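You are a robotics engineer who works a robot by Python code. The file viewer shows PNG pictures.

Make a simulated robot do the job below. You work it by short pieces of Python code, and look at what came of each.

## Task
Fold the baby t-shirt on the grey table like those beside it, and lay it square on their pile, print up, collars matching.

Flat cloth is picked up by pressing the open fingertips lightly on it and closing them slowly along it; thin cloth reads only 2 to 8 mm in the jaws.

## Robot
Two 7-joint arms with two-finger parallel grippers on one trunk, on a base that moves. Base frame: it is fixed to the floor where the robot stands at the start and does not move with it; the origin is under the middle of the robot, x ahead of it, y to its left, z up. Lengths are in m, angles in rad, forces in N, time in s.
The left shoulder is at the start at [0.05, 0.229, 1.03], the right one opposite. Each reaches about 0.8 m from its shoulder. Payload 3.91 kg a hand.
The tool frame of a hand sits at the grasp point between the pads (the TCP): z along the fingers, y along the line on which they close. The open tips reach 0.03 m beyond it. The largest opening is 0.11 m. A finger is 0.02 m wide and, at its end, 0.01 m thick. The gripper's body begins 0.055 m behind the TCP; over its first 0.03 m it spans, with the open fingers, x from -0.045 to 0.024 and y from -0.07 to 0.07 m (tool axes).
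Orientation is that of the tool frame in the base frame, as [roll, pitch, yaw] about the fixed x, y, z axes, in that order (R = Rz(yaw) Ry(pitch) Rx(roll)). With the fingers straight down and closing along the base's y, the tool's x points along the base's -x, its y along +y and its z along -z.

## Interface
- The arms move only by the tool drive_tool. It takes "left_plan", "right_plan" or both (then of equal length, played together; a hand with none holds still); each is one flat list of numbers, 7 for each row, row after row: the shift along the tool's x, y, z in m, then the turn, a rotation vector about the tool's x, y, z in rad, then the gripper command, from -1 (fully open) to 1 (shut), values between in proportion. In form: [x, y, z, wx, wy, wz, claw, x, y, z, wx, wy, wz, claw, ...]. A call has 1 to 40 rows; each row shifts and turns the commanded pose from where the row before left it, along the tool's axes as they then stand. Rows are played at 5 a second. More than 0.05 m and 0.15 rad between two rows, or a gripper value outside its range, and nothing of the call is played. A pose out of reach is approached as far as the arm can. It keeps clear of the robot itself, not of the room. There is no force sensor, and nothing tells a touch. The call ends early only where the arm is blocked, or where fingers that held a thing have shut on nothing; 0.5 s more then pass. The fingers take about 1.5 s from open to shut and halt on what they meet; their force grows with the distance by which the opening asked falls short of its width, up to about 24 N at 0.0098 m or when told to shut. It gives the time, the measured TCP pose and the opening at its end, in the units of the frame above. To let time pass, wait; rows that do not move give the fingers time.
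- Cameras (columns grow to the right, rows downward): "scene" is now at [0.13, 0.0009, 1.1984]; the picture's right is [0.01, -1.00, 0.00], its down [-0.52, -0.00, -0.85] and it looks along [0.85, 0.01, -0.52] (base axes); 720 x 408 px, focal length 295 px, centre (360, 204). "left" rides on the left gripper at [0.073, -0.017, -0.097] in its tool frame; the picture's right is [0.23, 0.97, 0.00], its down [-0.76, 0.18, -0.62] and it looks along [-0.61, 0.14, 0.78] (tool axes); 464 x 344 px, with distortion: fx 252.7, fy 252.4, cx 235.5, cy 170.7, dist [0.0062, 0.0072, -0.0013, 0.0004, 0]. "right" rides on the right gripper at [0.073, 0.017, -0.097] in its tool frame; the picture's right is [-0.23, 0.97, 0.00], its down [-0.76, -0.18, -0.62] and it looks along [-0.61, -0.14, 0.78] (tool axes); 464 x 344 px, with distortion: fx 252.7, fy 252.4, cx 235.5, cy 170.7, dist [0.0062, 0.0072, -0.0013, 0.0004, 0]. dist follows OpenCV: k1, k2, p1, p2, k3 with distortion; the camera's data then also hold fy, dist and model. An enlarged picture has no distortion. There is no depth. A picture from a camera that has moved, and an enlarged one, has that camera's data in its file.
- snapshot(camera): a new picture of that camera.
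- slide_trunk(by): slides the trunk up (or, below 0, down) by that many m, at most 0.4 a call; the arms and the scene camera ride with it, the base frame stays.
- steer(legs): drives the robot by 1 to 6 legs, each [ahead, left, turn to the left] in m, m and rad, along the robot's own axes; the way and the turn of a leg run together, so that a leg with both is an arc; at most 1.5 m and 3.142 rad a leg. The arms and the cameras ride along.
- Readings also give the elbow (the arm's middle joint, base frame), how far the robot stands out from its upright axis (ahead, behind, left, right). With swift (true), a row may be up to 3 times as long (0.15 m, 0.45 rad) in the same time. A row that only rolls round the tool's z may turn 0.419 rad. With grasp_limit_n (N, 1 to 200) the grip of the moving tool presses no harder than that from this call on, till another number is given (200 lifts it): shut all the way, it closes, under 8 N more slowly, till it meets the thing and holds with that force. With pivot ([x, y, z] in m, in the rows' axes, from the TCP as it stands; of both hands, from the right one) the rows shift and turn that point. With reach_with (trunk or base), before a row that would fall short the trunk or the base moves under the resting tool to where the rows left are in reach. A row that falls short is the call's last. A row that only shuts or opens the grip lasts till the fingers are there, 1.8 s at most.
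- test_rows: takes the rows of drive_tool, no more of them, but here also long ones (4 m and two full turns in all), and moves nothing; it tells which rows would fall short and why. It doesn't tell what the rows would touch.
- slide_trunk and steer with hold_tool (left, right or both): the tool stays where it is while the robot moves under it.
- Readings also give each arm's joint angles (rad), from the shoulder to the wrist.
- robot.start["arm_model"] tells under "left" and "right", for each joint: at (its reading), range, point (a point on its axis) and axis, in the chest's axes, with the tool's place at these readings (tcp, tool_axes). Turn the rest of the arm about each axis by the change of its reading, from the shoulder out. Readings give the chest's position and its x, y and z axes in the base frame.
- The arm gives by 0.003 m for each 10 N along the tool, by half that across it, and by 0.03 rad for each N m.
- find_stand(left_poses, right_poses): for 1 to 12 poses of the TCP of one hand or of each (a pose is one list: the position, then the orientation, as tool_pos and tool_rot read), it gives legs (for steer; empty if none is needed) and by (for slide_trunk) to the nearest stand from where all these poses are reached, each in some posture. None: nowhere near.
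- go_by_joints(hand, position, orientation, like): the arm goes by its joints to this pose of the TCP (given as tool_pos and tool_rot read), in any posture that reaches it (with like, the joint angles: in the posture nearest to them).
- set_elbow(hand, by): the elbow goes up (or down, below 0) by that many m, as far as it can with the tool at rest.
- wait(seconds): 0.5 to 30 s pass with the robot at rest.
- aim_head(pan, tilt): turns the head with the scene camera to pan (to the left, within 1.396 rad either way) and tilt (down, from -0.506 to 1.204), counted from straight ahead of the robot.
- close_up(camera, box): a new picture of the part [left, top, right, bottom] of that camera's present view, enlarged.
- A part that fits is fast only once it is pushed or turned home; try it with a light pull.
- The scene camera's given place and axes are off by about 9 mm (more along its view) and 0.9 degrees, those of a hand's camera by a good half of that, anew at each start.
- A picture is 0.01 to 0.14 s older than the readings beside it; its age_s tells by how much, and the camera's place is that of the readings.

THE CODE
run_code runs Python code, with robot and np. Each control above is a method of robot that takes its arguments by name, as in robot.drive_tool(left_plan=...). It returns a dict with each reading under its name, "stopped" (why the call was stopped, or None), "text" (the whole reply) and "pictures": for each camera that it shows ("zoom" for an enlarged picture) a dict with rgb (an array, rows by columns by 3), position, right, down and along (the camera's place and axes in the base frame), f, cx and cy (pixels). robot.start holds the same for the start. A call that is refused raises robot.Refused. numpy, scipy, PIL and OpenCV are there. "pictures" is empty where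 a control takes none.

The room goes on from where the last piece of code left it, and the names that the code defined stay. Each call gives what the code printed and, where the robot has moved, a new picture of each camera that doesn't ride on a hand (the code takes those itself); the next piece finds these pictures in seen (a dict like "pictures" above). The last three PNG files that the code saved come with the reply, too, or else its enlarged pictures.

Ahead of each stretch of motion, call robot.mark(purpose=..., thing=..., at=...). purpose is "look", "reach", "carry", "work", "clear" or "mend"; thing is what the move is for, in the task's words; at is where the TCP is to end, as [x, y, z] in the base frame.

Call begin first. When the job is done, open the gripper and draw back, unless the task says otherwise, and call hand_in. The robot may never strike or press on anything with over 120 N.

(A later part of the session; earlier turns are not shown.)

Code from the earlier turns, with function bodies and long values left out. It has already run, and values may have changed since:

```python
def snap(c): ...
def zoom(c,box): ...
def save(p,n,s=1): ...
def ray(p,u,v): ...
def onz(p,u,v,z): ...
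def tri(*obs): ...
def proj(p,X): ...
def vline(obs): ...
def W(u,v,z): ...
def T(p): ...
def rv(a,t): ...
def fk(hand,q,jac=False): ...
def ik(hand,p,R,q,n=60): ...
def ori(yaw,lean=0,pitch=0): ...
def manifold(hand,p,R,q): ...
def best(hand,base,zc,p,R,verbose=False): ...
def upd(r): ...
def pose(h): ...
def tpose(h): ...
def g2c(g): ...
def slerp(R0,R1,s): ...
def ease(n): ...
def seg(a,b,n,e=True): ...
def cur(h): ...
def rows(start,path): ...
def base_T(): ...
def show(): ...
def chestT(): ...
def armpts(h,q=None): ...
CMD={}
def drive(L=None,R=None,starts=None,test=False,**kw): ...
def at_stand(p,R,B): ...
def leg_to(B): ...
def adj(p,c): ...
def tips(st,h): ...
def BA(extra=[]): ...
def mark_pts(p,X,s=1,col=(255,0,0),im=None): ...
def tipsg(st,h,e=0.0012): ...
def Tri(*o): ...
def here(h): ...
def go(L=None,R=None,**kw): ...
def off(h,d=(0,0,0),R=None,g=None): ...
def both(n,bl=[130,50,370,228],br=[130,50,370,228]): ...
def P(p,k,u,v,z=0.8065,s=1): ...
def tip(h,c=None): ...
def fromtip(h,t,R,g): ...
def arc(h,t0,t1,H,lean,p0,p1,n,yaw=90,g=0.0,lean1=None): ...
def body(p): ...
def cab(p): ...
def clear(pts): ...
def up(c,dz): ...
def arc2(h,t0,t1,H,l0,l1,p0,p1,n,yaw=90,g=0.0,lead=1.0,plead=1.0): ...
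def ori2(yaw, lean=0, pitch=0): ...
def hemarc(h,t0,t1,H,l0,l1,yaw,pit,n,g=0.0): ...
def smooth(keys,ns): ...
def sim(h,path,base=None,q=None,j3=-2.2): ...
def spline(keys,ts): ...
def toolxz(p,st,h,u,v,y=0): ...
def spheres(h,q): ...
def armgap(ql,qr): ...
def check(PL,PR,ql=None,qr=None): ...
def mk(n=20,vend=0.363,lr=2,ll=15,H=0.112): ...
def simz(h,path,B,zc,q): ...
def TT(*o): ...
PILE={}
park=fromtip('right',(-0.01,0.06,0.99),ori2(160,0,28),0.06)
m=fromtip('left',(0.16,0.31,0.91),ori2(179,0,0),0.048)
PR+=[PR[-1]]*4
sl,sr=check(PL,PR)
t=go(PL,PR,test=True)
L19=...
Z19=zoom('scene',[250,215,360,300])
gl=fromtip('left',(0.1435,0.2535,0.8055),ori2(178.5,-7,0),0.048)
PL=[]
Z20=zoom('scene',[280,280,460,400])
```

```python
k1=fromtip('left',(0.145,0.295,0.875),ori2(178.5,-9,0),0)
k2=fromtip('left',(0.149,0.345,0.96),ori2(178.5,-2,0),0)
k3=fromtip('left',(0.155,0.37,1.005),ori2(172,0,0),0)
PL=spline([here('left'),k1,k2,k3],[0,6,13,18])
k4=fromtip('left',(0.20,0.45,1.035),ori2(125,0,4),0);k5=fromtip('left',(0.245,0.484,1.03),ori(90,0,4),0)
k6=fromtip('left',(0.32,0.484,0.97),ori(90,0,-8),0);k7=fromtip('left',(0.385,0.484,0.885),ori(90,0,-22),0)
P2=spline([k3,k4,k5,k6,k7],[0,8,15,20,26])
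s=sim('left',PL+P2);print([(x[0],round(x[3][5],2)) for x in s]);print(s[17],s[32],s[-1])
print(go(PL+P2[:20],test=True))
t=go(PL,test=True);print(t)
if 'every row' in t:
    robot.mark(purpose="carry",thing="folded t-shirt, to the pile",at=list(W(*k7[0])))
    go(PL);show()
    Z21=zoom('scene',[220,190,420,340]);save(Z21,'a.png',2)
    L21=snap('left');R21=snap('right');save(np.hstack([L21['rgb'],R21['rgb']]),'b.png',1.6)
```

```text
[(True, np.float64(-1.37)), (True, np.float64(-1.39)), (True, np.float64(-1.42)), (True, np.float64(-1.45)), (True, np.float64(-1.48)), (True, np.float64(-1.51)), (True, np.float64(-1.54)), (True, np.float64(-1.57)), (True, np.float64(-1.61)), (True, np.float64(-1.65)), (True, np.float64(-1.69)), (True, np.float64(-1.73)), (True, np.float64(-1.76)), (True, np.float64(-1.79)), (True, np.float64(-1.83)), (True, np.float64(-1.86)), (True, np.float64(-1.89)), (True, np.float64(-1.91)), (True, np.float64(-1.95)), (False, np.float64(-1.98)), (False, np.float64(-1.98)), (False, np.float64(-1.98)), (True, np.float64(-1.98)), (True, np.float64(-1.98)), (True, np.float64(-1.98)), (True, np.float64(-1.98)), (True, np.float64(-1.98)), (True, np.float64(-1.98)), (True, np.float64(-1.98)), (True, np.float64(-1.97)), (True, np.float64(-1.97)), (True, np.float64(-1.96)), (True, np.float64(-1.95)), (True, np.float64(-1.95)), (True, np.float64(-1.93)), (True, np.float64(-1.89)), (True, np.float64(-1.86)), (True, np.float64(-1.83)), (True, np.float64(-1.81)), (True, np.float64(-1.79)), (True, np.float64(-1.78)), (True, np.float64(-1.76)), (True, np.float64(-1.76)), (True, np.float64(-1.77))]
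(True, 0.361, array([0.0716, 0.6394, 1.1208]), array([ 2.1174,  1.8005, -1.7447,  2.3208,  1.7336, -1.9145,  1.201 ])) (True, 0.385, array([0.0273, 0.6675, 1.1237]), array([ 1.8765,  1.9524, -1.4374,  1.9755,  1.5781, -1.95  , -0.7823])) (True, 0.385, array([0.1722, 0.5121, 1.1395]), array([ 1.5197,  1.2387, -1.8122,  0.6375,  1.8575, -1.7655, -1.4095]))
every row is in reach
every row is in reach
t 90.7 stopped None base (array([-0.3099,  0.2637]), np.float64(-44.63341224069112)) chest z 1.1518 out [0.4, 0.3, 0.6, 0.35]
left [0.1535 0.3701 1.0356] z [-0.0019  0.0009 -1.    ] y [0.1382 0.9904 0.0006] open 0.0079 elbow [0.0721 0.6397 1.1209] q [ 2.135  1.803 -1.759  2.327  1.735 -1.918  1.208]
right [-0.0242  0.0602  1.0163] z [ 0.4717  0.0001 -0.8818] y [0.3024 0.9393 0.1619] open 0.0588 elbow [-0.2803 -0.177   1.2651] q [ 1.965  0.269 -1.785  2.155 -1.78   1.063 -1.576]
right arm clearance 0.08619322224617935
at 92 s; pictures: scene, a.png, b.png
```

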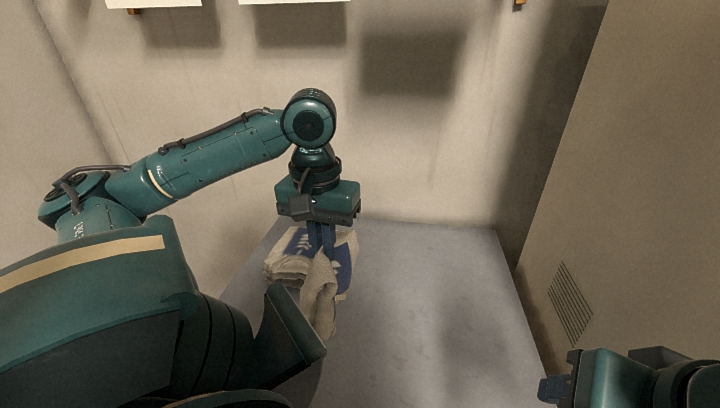

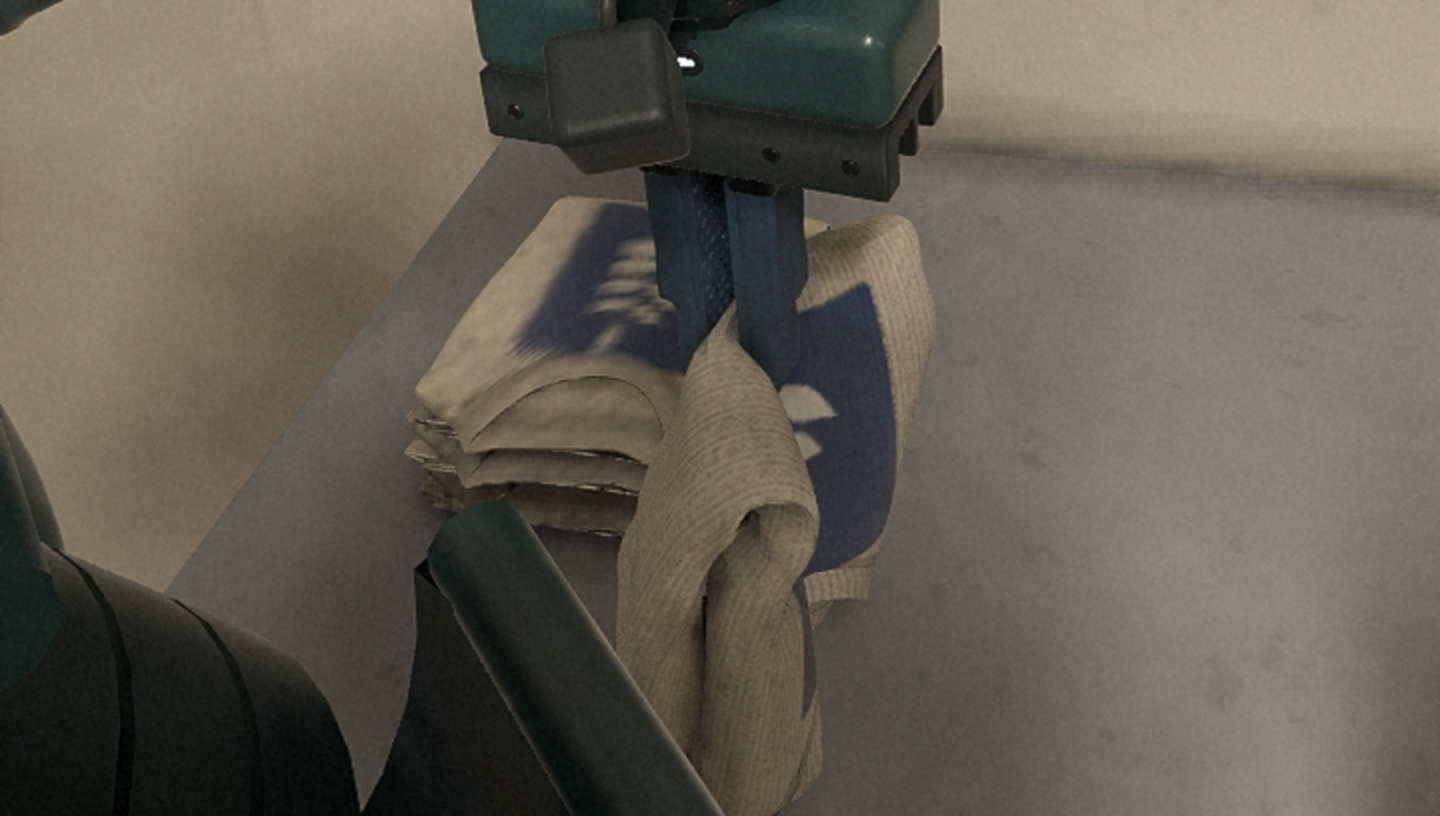

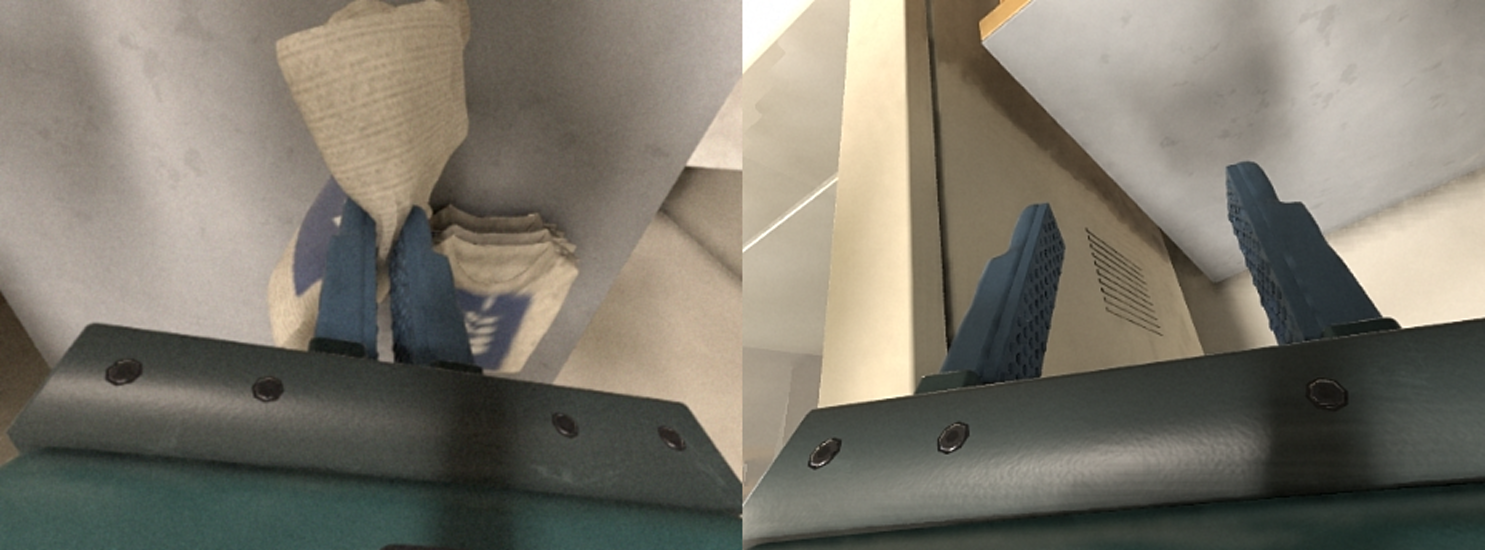

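```python
k4=fromtip('left',(0.185,0.43,1.025),ori2(132,0,5),0);k5=fromtip('left',(0.235,0.485,1.028),ori(89,0,2),0)
PL=spline([here('left'),k4,k5],[0,8,16])
s=sim('left',PL);print([(x[0],round(float(x[3][5]),2)) for x in s],s[-1]);t=go(PL,test=True);print(t)
if 'every row' in t:
    go(PL);show()
    Z22=zoom('scene',[215,190,385,320]);save(Z22,'a.png',2)
    L22=snap('left');save(L22,'b.png',3)
```

```text
[(True, -1.94), (True, -1.96), (True, -1.98), (False, -1.98), (True, -1.98), (True, -1.98), (True, -1.98), (True, -1.98), (True, -1.98), (True, -1.98), (True, -1.98), (True, -1.98), (True, -1.98), (True, -1.98), (True, -1.98), (True, -1.98)] (True, 0.385, array([0.0252, 0.6683, 1.1214]), array([ 1.9003,  1.9636, -1.4592,  1.9878,  1.5979, -1.9771, -0.7894]))
every row is in reach
t 95.4 stopped None base (array([-0.3099,  0.2637]), np.float64(-44.63341224069112)) chest z 1.1497 out [0.4, 0.3, 0.6, 0.35]
left [0.2328 0.4849 1.0589] z [ 0.0366 -0.0006 -0.9993] y [ 0.9992 -0.0158  0.0366] open 0.0077 elbow [0.0071 0.6779 1.1732] q [ 1.436  2.016 -1.155  1.99   1.721 -1.787 -0.805]
right [-0.0242  0.0602  1.0164] z [ 0.4717  0.0001 -0.8818] y [0.3024 0.9393 0.1619] open 0.0588 elbow [-0.2815 -0.1769  1.2639] q [ 1.97   0.271 -1.782  2.154 -1.772  1.065 -1.58 ]
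right arm clearance 0.08620005284071379
at 96 s; pictures: scene, a.png, b.png
```

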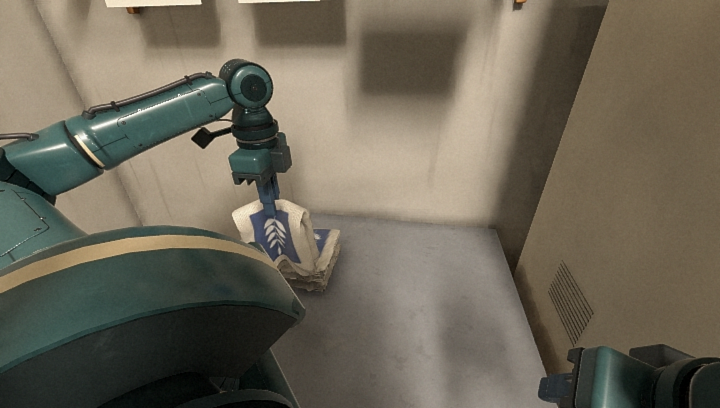

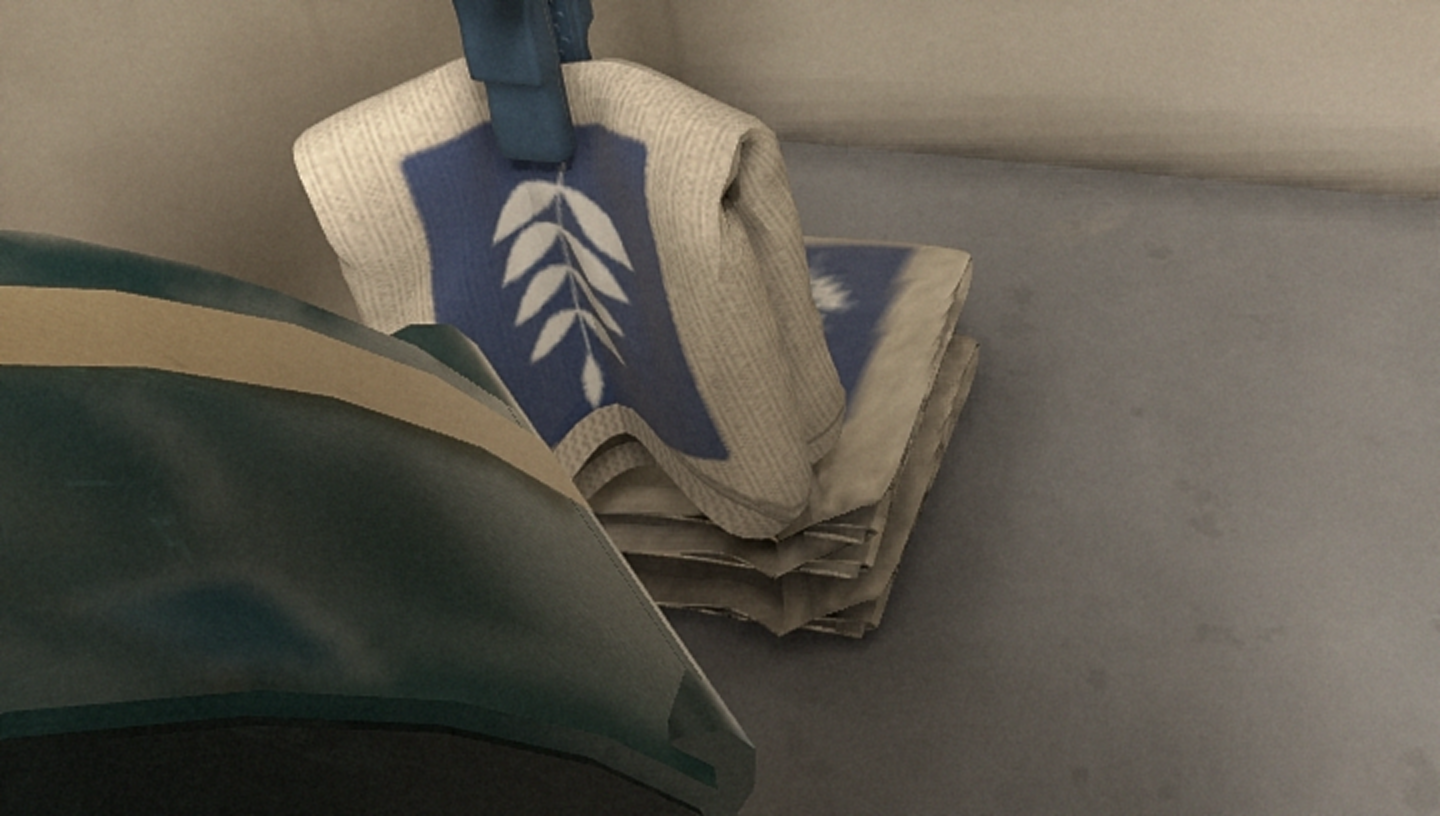

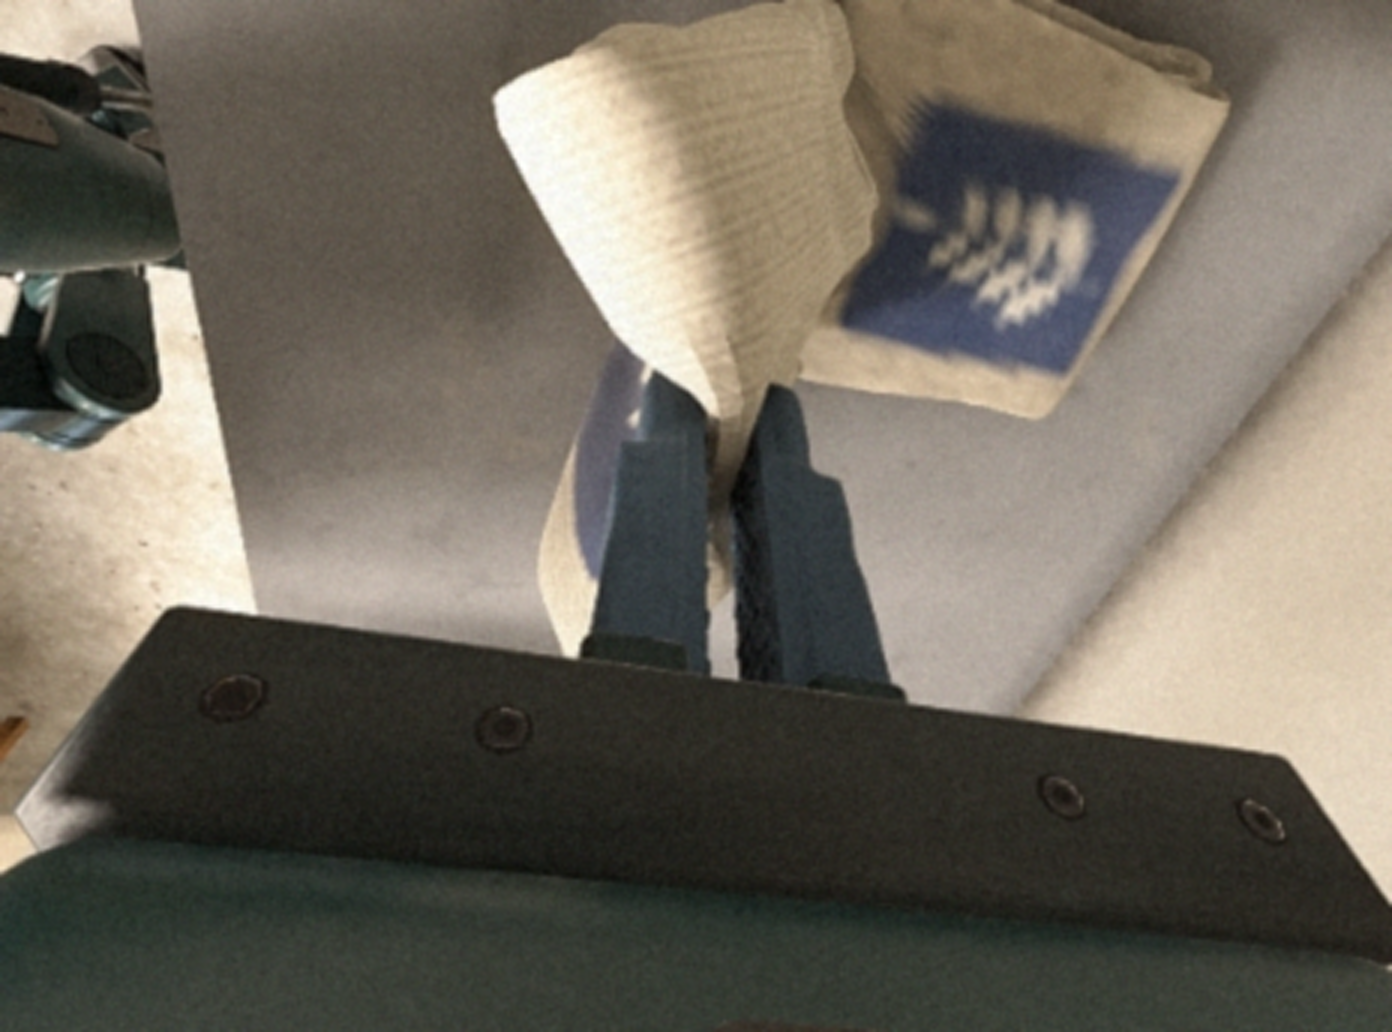

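```python
for z in (0.885,0.895,0.905):
    print(z,'collar',P(Z22,'s',770,538,z,2),'shoulder',P(Z22,'s',808,500,z+0.012,2),'hem',P(Z22,'s',815,465,z,2),P(Z22,'s',843,428,z,2),'| L hem',P(L22,'l',875,200,z,3),P(L22,'l',850,60,z,3),P(L22,'l',800,365,z,3))
print('corners',Tri((Z22,'s',294/2,150/2),(L22,'l',495/3,97/3)),Tri((Z22,'s',740/2,140/2),(L22,'l',560/3,650/3)))
print('print corner',Tri((Z22,'s',647/2,143/2),(L22,'l',592/3,582/3)))
print('pile from hand cam',P(L22,'l',1228,100,0.862,3),P(L22,'l',1042,417,0.861,3))
print('pile from scene',[P(Z19,'s',u,v,z,2) for u,v,z in[(585,102,0.864),(1056,150,0.861),(324,442,0.857),(915,530,0.857),(420,550,0.856),(760,588,0.857)]])
```

```text
0.885 collar [0.2232 0.4344 0.885 ] shoulder [0.23   0.4225 0.897 ] hem [0.2585 0.4299 0.885 ] [0.278  0.4257 0.885 ] | L hem [0.2967 0.496  0.885 ] [0.2739 0.5348 0.885 ] [0.289  0.4287 0.885 ]
0.895 collar [0.2137 0.4302 0.895 ] shoulder [0.2201 0.4185 0.907 ] hem [0.2482 0.4259 0.895 ] [0.2673 0.4217 0.895 ] | L hem [0.2934 0.4984 0.895 ] [0.2716 0.5359 0.895 ] [0.2861 0.4336 0.895 ]
0.905 collar [0.2042 0.426  0.905 ] shoulder [0.2101 0.4144 0.917 ] hem [0.2379 0.4218 0.905 ] [0.2565 0.4177 0.905 ] | L hem [0.2902 0.5009 0.905 ] [0.2692 0.5369 0.905 ] [0.2832 0.4385 0.905 ]
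corners (array([0.1902, 0.5396, 1.0476]), [0.0014, 0.0014]) (array([0.211 , 0.4236, 1.0446]), [0.0033, 0.0033])
print corner (array([0.2134, 0.4492, 1.0431]), [0.0003, 0.0003])
pile from hand cam [0.4174 0.5471 0.862 ] [0.4169 0.4115 0.861 ]
pile from scene [array([0.4138, 0.5462, 0.864 ]), array([0.415 , 0.4122, 0.861 ]), array([0.2792, 0.5621, 0.857 ]), array([0.2716, 0.4132, 0.857 ]), array([0.2492, 0.5247, 0.856 ]), array([0.2485, 0.443 , 0.857 ])]
at 96 s; pictures: none, as the robot has not moved
```

```python
k6=fromtip('left',(0.236,0.487,1.004),ori(88,0,-14),0)
PL=seg(here('left'),k6,6)
k7=fromtip('left',(0.31,0.487,0.972),ori(88,0,-22),0);k8=fromtip('left',(0.385,0.485,0.888),ori(88,0,-24),0)
P2=spline([k6,k7,k8],[0,7,15])
s=sim('left',PL+P2);print([(x[0],round(float(x[3][5]),2)) for x in s],s[-1]);t=go(PL+P2,test=True);print(t)
if 'every row' in t:
    go(PL);show()
    Z23=zoom('scene',[215,190,385,320]);save(Z23,'a.png',2)
    L23=snap('left');save(L23,'b.png',3)
```

```text
[(True, -1.8), (True, -1.82), (True, -1.84), (True, -1.87), (True, -1.89), (True, -1.9), (True, -1.92), (True, -1.93), (True, -1.95), (True, -1.96), (True, -1.97), (False, -1.98), (False, -1.98), (False, -1.98), (False, -1.98), (True, -1.97), (True, -1.96), (True, -1.94), (True, -1.93), (True, -1.91), (True, -1.9)] (True, 0.385, array([0.1752, 0.5006, 1.1167]), array([ 1.2809,  1.1899, -1.2961,  0.54  ,  1.5629, -1.8974, -1.4805]))
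every row is in reach
t 99.6 stopped None base (array([-0.3099,  0.2637]), np.float64(-44.63341224069112)) chest z 1.1492 out [0.4, 0.3, 0.63, 0.35]
left [0.2417 0.4867 1.0343] z [-0.2461  0.003  -0.9692] y [ 0.9687 -0.032  -0.246 ] open 0.0077 elbow [0.043  0.6573 1.1889] q [ 1.192  1.904 -1.096  1.763  1.871 -1.854 -0.899]
right [-0.0241  0.0603  1.0163] z [ 0.4717  0.0001 -0.8818] y [0.3024 0.9393 0.1619] open 0.0588 elbow [-0.2815 -0.1769  1.2639] q [ 1.97   0.271 -1.78   2.154 -1.77   1.065 -1.581]
right arm clearance 0.08627688885810476
at 101 s; pictures: scene, a.png, b.png
```

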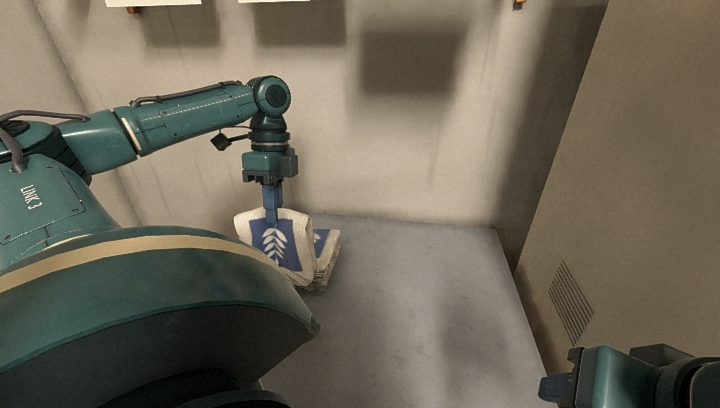

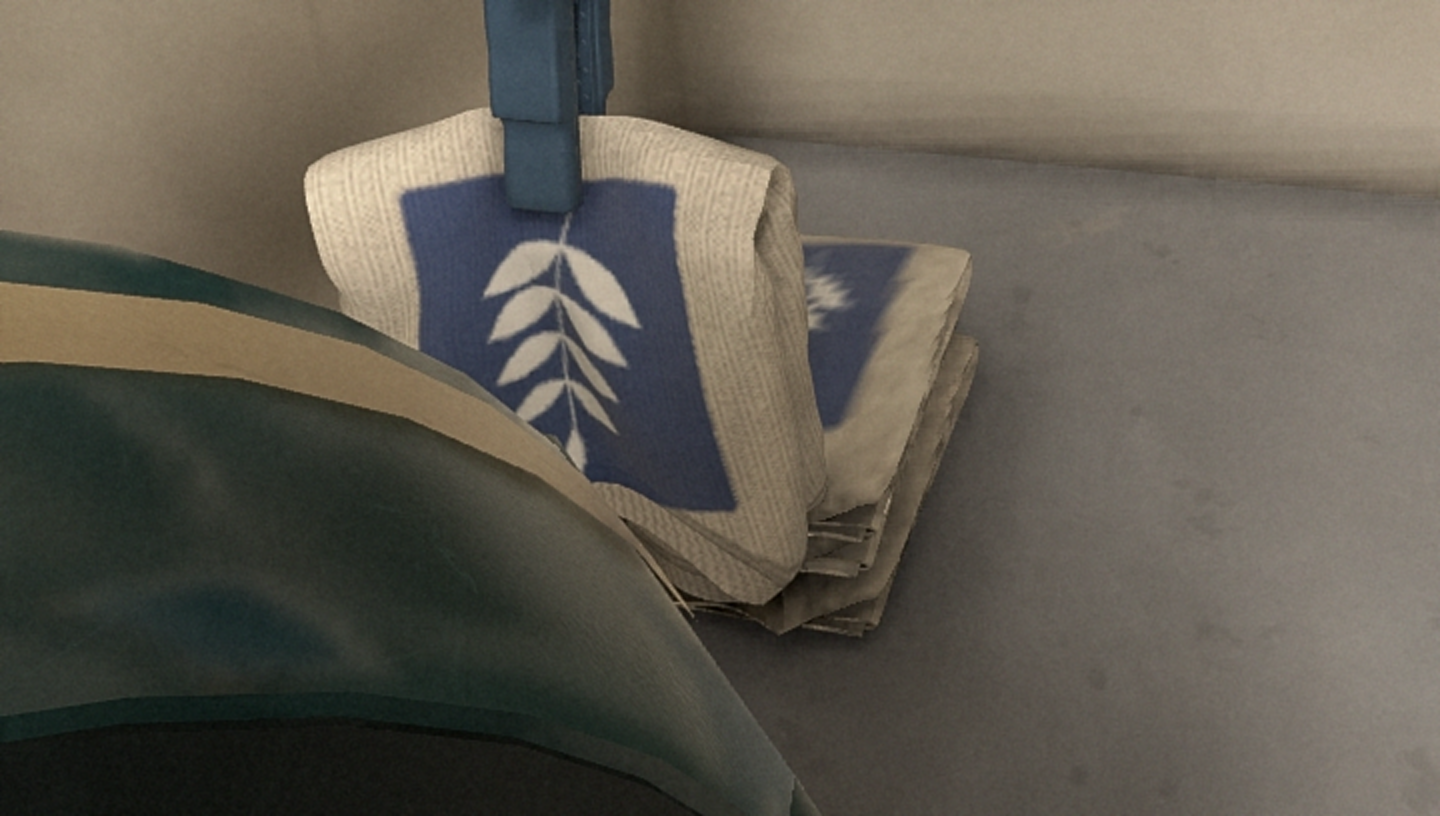

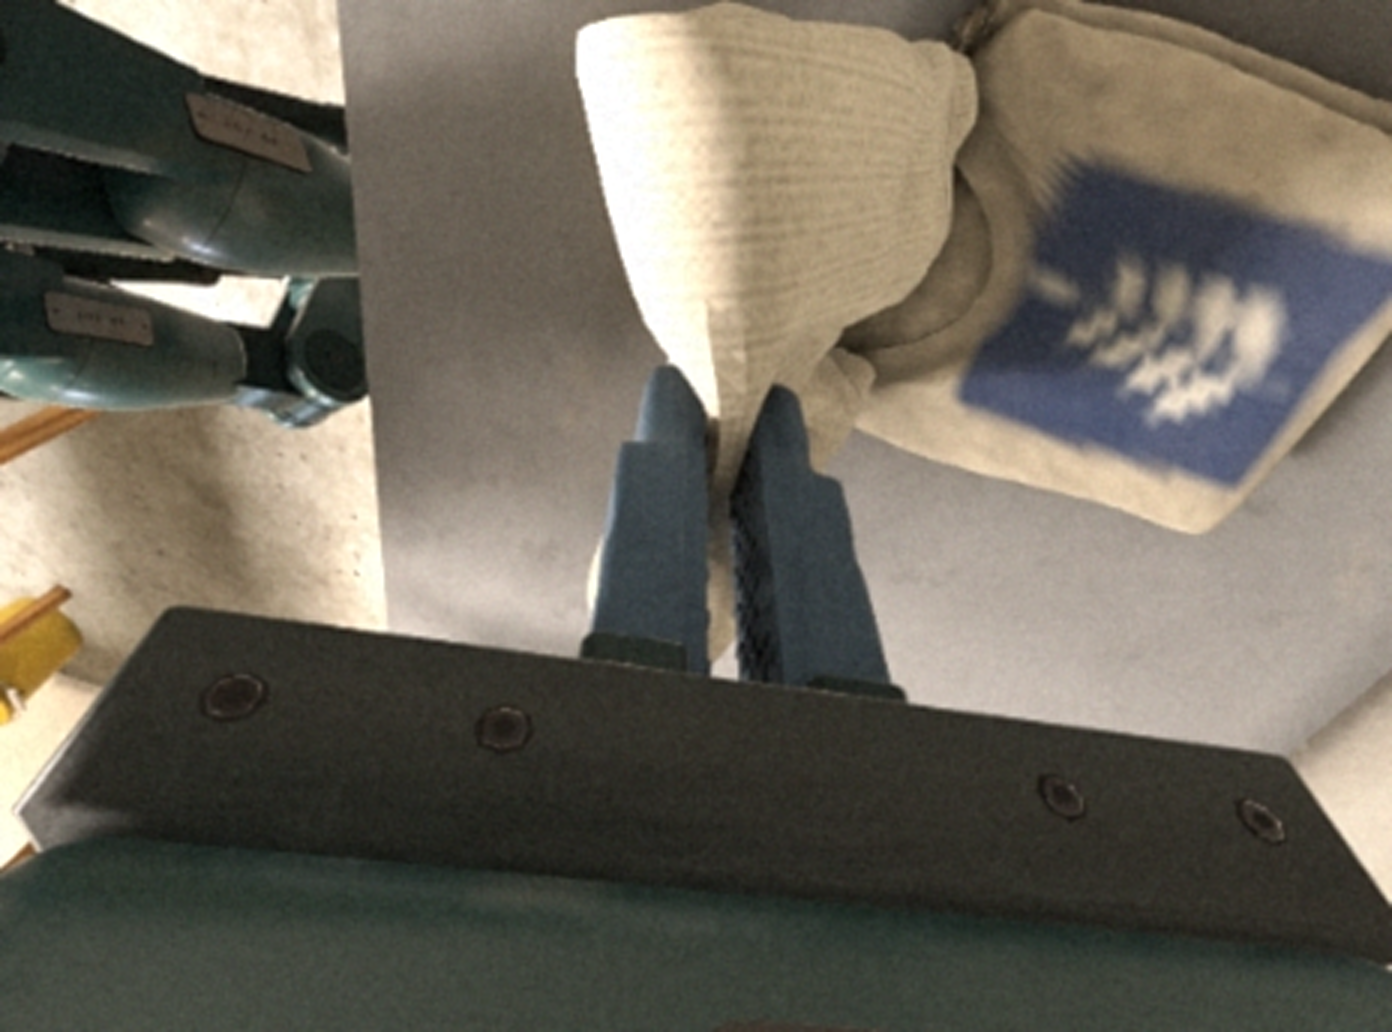

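```python
for z in(0.86,0.87): print(z,P(L23,'l',950,200,z,3),P(L23,'l',975,90,z,3),P(L23,'l',873,380,z,3),'scene',P(Z23,'s',810,522,z,2),P(Z23,'s',755,603,z-0.005,2))
ka=fromtip('left',(0.252,0.487,0.992),ori(88,0,-16),0)
kb=fromtip('left',(0.295,0.486,0.979),ori(88,0,-19),0)
kc=fromtip('left',(0.338,0.485,0.952),ori(88,0,-22),0)
PL=spline([here('left'),ka,kb,kc],[0,3,7,12])
t=go(PL,test=True);print(t)
if 'every row' in t:
    go(PL);show()
    Z24=zoom('scene',[225,200,365,305]);save(Z24,'a.png',2)
    L24=snap('left');save(L24,'b.png',3)
```

```text
0.86 [0.2783 0.5056 0.86  ] [0.2735 0.5372 0.86  ] [0.2752 0.4363 0.86  ] scene [0.2559 0.4332 0.86  ] [0.2217 0.4423 0.855 ]
0.87 [0.2772 0.5077 0.87  ] [0.2726 0.5382 0.87  ] [0.2742 0.4409 0.87  ] scene [0.2462 0.4293 0.87  ] [0.2129 0.4382 0.865 ]
every row is in reach
t 103.4 stopped None base (array([-0.3099,  0.2637]), np.float64(-44.63341224069112)) chest z 1.1492 out [0.41, 0.3, 0.72, 0.35]
left [0.3473 0.4853 0.9814] z [-0.3689 -0.002  -0.9295] y [ 0.929  -0.0329 -0.3686] open 0.0077 elbow [0.1329 0.5806 1.1401] q [ 1.138  1.491 -1.052  1.11   1.656 -1.979 -1.178]
right [-0.0243  0.0602  1.0164] z [ 0.4717  0.0001 -0.8818] y [0.3024 0.9393 0.1619] open 0.0588 elbow [-0.2815 -0.1769  1.2639] q [ 1.97   0.271 -1.78   2.154 -1.77   1.065 -1.581]
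right arm clearance 0.08642482162315097
at 104 s; pictures: scene, a.png, b.png
```

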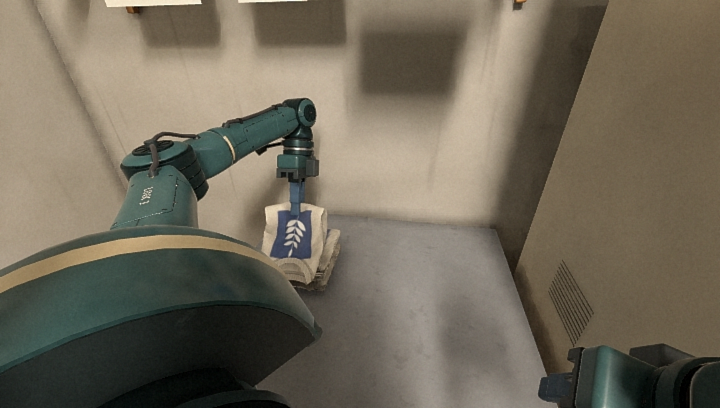

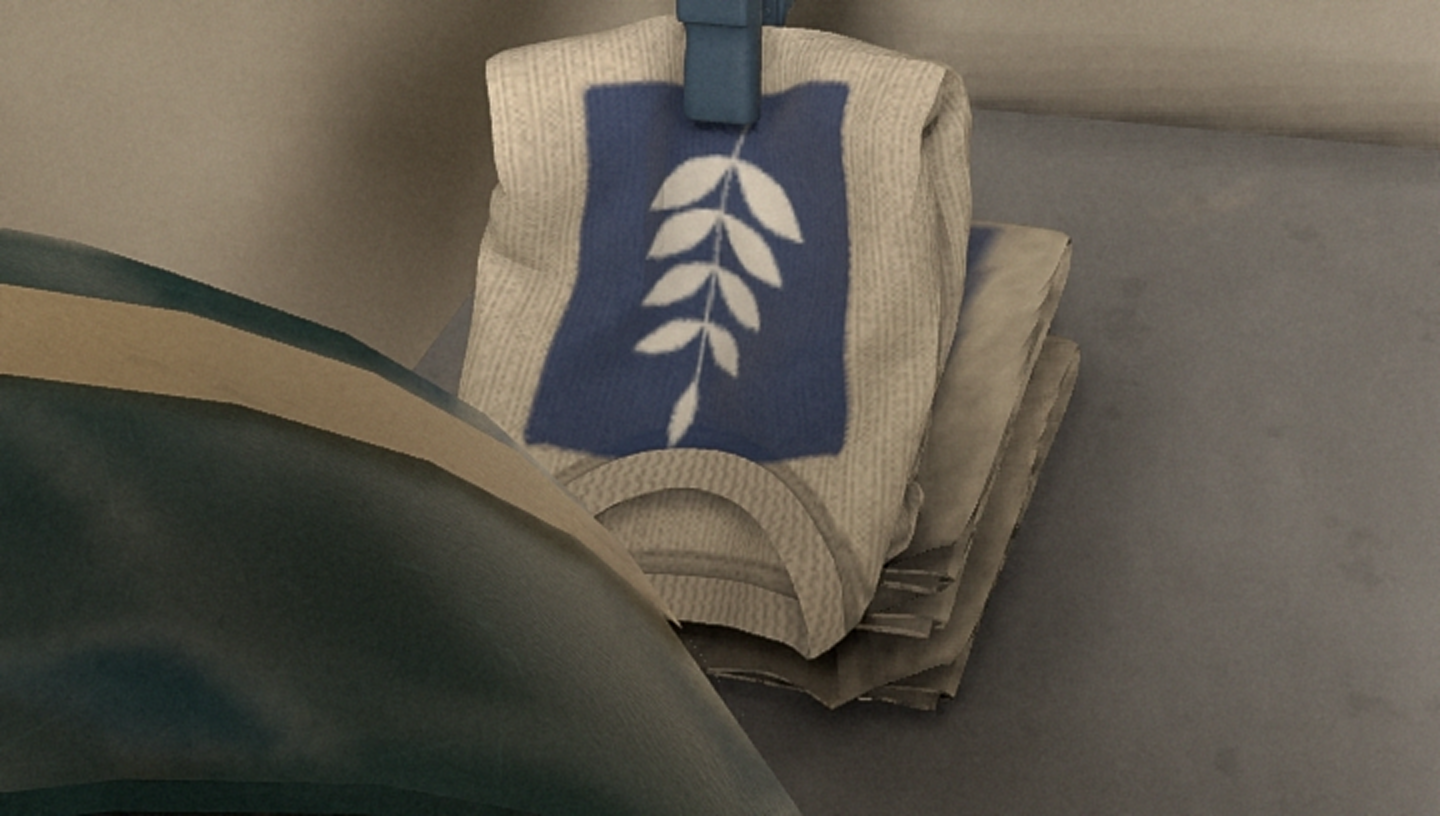

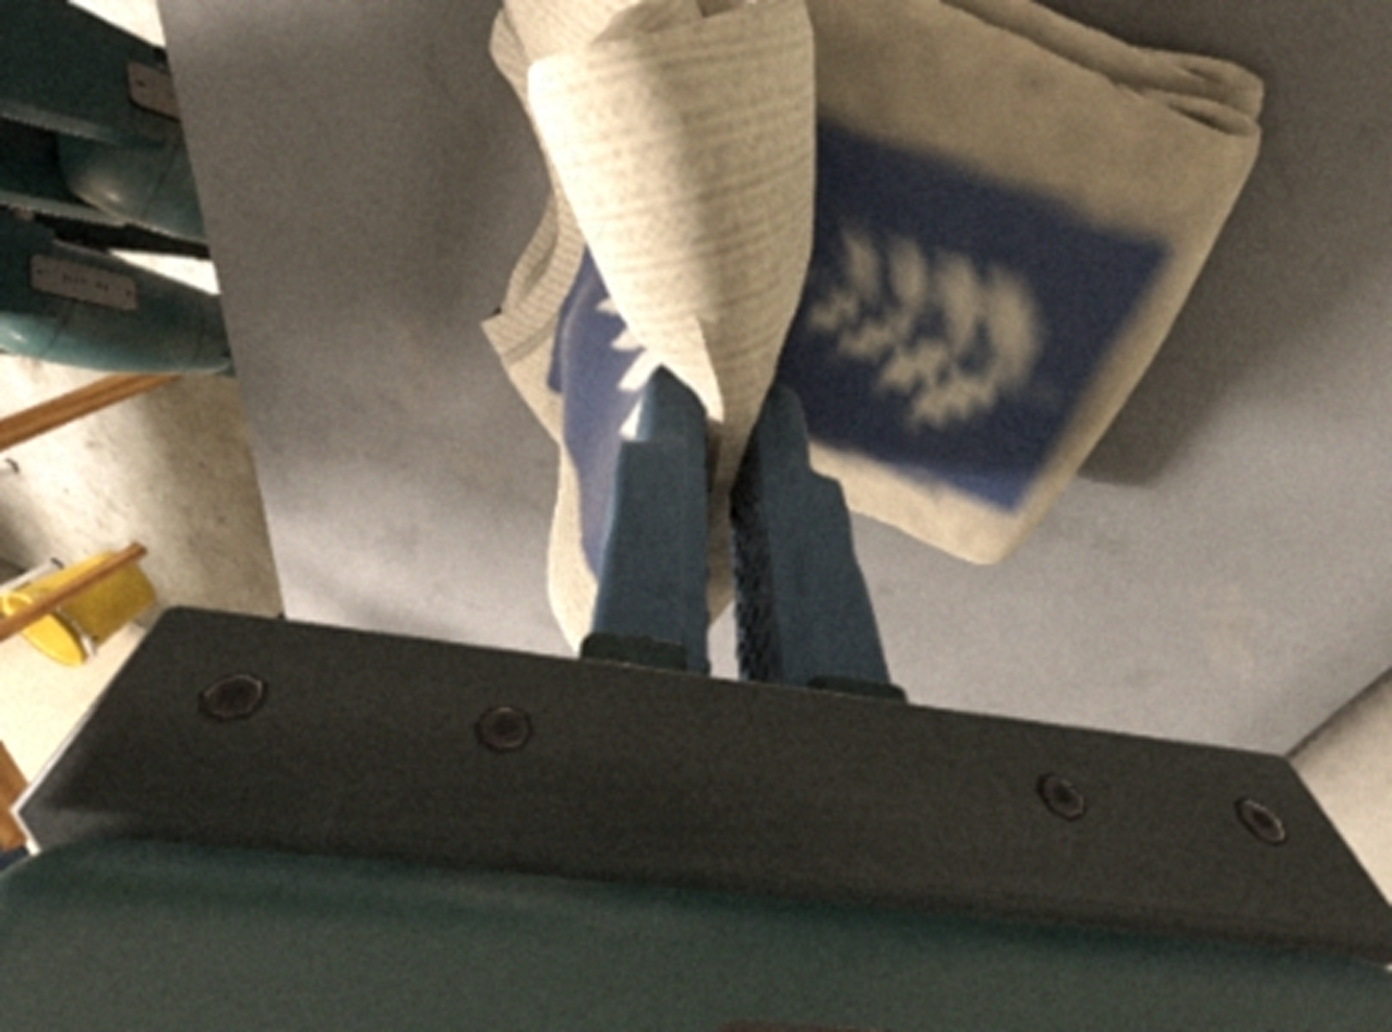

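```python
print('collar tip',Tri((Z24,'s',405,329),(L24,'l',481/3,322/3)),'pile c2',PILE['c2'])
print('corners',Tri((Z24,'s',487/2,60/2),(L24,'l',530/3,68/3)),Tri((Z24,'s',945/2,68/2),(L24,'l',580/3,655/3)))
kd=fromtip('left',(0.372,0.483,0.922),ori(88,0,-23),0)
ke=fromtip('left',(0.388,0.482,0.892),ori(88,0,-24),0)
PL=spline([here('left'),kd,ke],[0,5,10])
t=go(PL,test=True);print(t,sim('left',PL)[-1])
if 'every row' in t:
    go(PL);show()
    Z25=zoom('scene',[235,205,365,300]);save(Z25,'a.png',2)
    L25=snap('left');save(L25,'b.png',3)
```

```text
collar tip (array([0.2197, 0.4356, 0.864 ]), [0.003, 0.003]) pile c2 [0.2459 0.4422 0.8583]
corners (array([0.3096, 0.546 , 0.9849]), [0.0022, 0.0022]) (array([0.3266, 0.425 , 0.9787]), [0.0043, 0.0043])
every row is in reach (True, 0.385, array([0.1775, 0.4928, 1.1133]), array([ 1.2592,  1.1601, -1.1802,  0.501 ,  1.4655, -1.9292, -1.4967]))
t 106.2 stopped None base (array([-0.3099,  0.2637]), np.float64(-44.63341224069112)) chest z 1.1492 out [0.46, 0.3, 0.76, 0.35]
left [0.3983 0.4825 0.9206] z [-0.4058 -0.0007 -0.914 ] y [ 0.9135 -0.0329 -0.4055] open 0.0077 elbow [0.1759 0.4987 1.1101] q [ 1.21   1.171 -1.079  0.538  1.417 -1.948 -1.478]
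right [-0.0242  0.0602  1.0163] z [ 0.4717  0.0001 -0.8818] y [0.3024 0.9393 0.1619] open 0.0588 elbow [-0.2815 -0.1769  1.2639] q [ 1.97   0.271 -1.78   2.154 -1.77   1.065 -1.581]
right arm clearance 0.08635523934902185
at 107 s; pictures: scene, a.png, b.png
```

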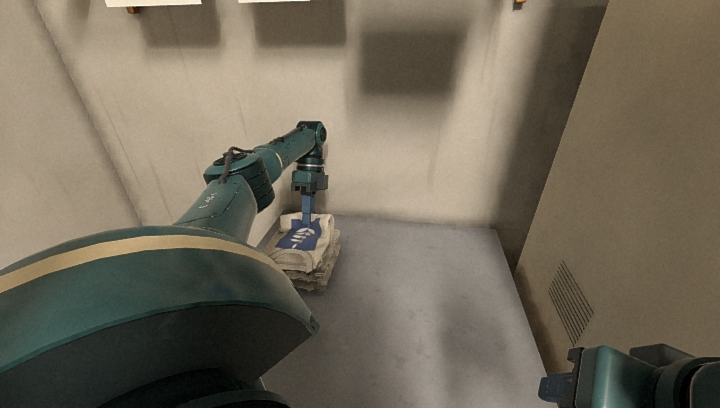

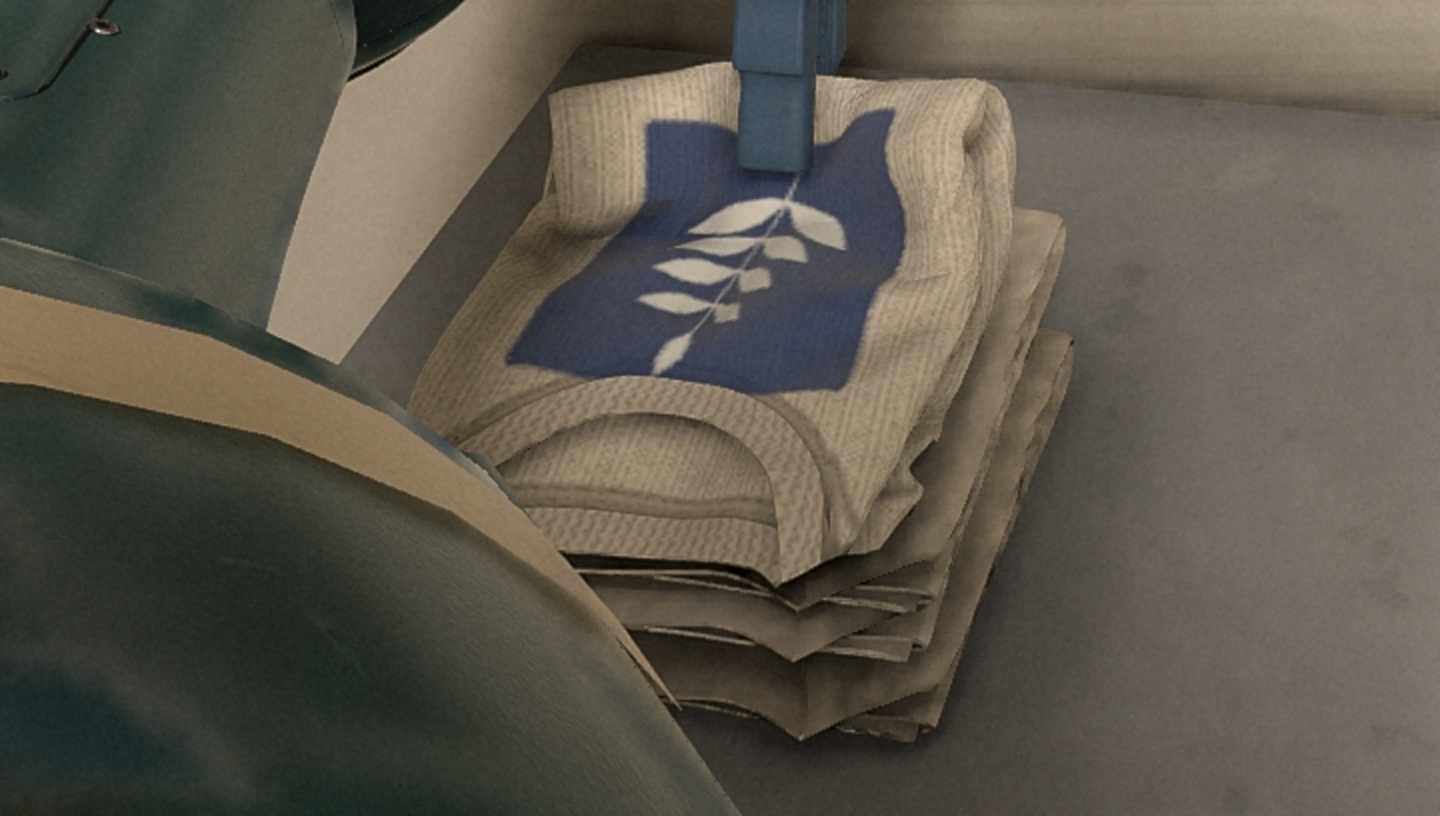

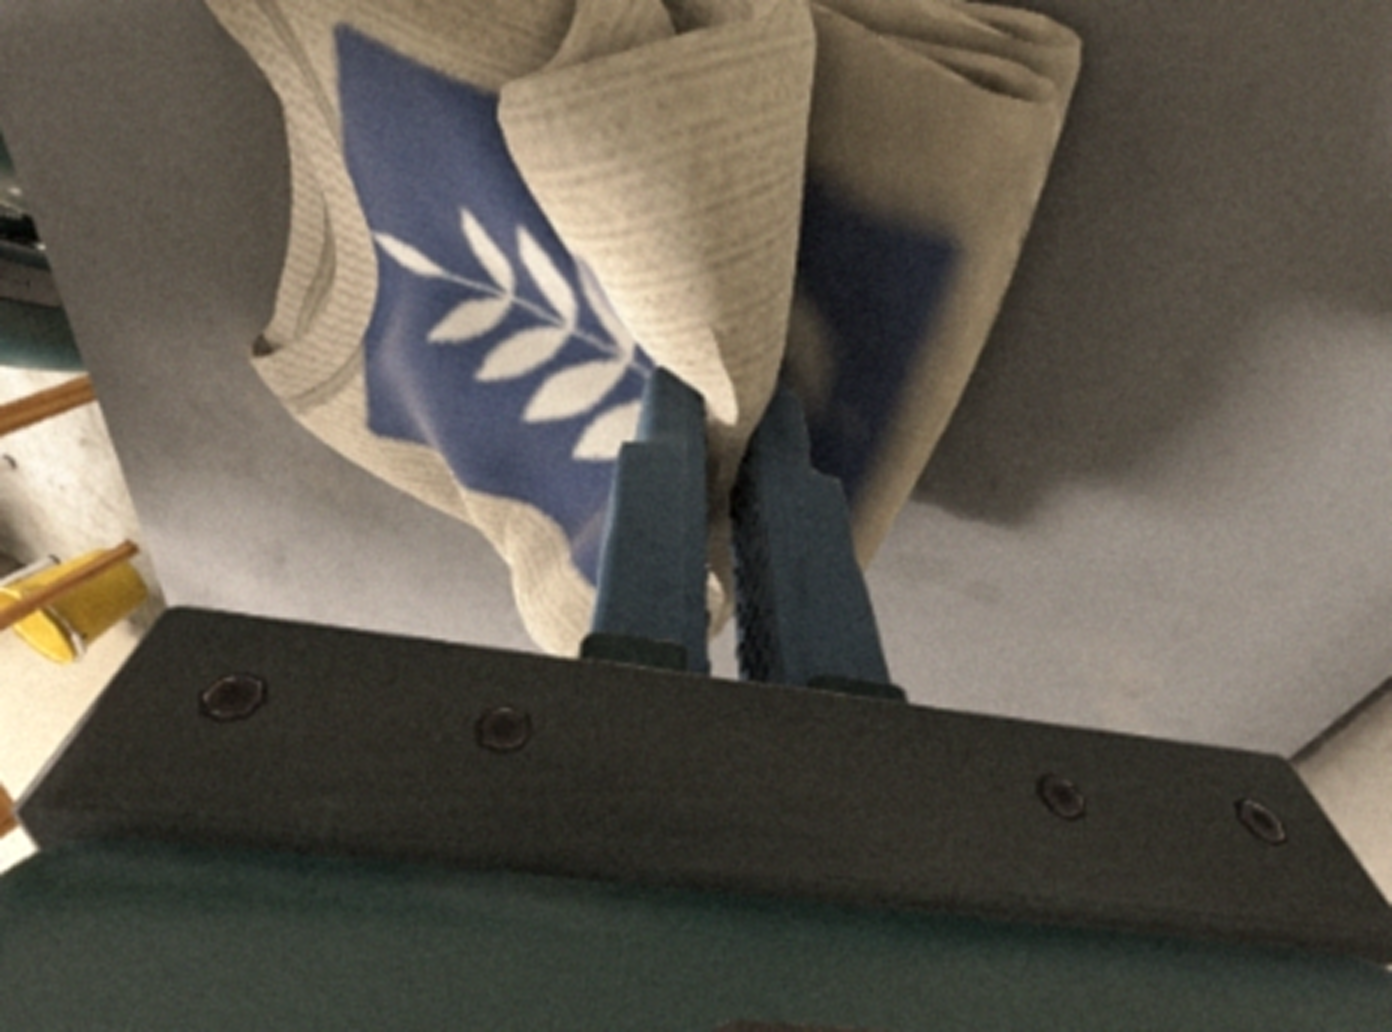

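```python
print('collar tip',Tri((Z25,'s',390,292.5),(L25,'l',250/3,362/3)),'pile tip now',P(Z25,'s',797,610,0.857,2),'was',P(Z19,'s',760,588,0.857,2))
print('print corners',Tri((Z25,'s',505/2,362/2),(L25,'l',337/3,22/3)),Tri((Z25,'s',843/2,388/2),(L25,'l',368/3,431/3)))
print('stem',Tri((Z25,'s',653/2,376/2),(L25,'l',375/3,233/3)))
k=fromtip('left',(0.388,0.482,0.886),ori(88,0,-24),0)
ko=fromtip('left',(0.400,0.482,0.888),ori(88,0,-20),0.044)
PL=seg(here('left'),k,2,False)+seg(k,ko,6,False)
t=go(PL,test=True);print(t,sim('left',PL)[-1])
```

```text
collar tip (array([0.2378, 0.4369, 0.8797]), [0.0049, 0.0049]) pile tip now [0.2489 0.4435 0.857 ] was [0.2485 0.443  0.857 ]
print corners (array([0.2935, 0.5324, 0.89  ]), [0.0024, 0.0024]) (array([0.2941, 0.4404, 0.8929]), [0.0015, 0.0015])
stem (array([0.2967, 0.4929, 0.888 ]), [0.0023, 0.0023])
every row is in reach (True, 0.385, array([0.1753, 0.498 , 1.1097]), array([ 1.2091,  1.1724, -1.0751,  0.5405,  1.4055, -1.8809, -1.4812]))
at 110 s; pictures: scene
```

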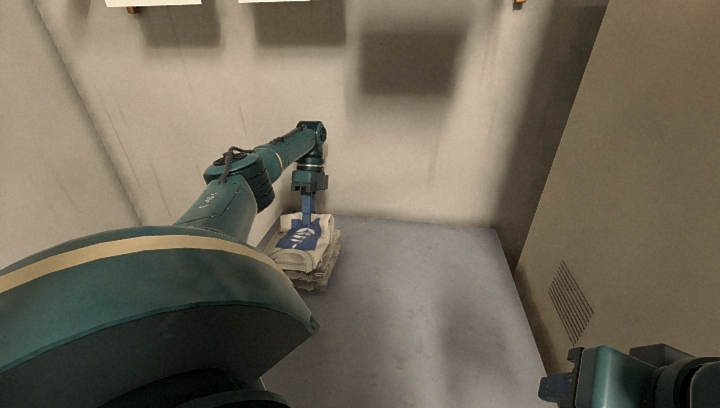

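```python
k=fromtip('left',(0.390,0.482,0.887),ori(88,0,-24),0)
ko=fromtip('left',(0.408,0.482,0.891),ori(88,0,-18),0.05)
PL=seg(here('left'),k,2,False)+seg(k,ko,6,False)
t=go(PL,test=True);print(t)
if 'every row' in t:
    robot.mark(purpose="clear",thing="folded t-shirt on the pile",at=list(W(*ko[0])))
    go(PL);show()
    Z26=zoom('scene',[235,205,365,300]);save(Z26,'a.png',2)
    L26=snap('left');save(L26,'b.png',3)
```

```text
every row is in reach
t 115.0 stopped None base (array([-0.3099,  0.2637]), np.float64(-44.63341224069112)) chest z 1.1492 out [0.46, 0.3, 0.76, 0.35]
left [0.4159 0.4829 0.921 ] z [-0.3096 -0.0006 -0.9509] y [ 0.9503 -0.0336 -0.3094] open 0.0501 elbow [0.1743 0.5021 1.1121] q [ 1.213  1.185 -1.063  0.565  1.395 -1.862 -1.471]
right [-0.0242  0.0601  1.0163] z [ 0.4717  0.0001 -0.8818] y [0.3024 0.9393 0.1619] open 0.0588 elbow [-0.2815 -0.1769  1.2639] q [ 1.97   0.271 -1.78   2.154 -1.77   1.065 -1.581]
right arm clearance 0.08627756936980781
at 115 s; pictures: scene, a.png, b.png
```

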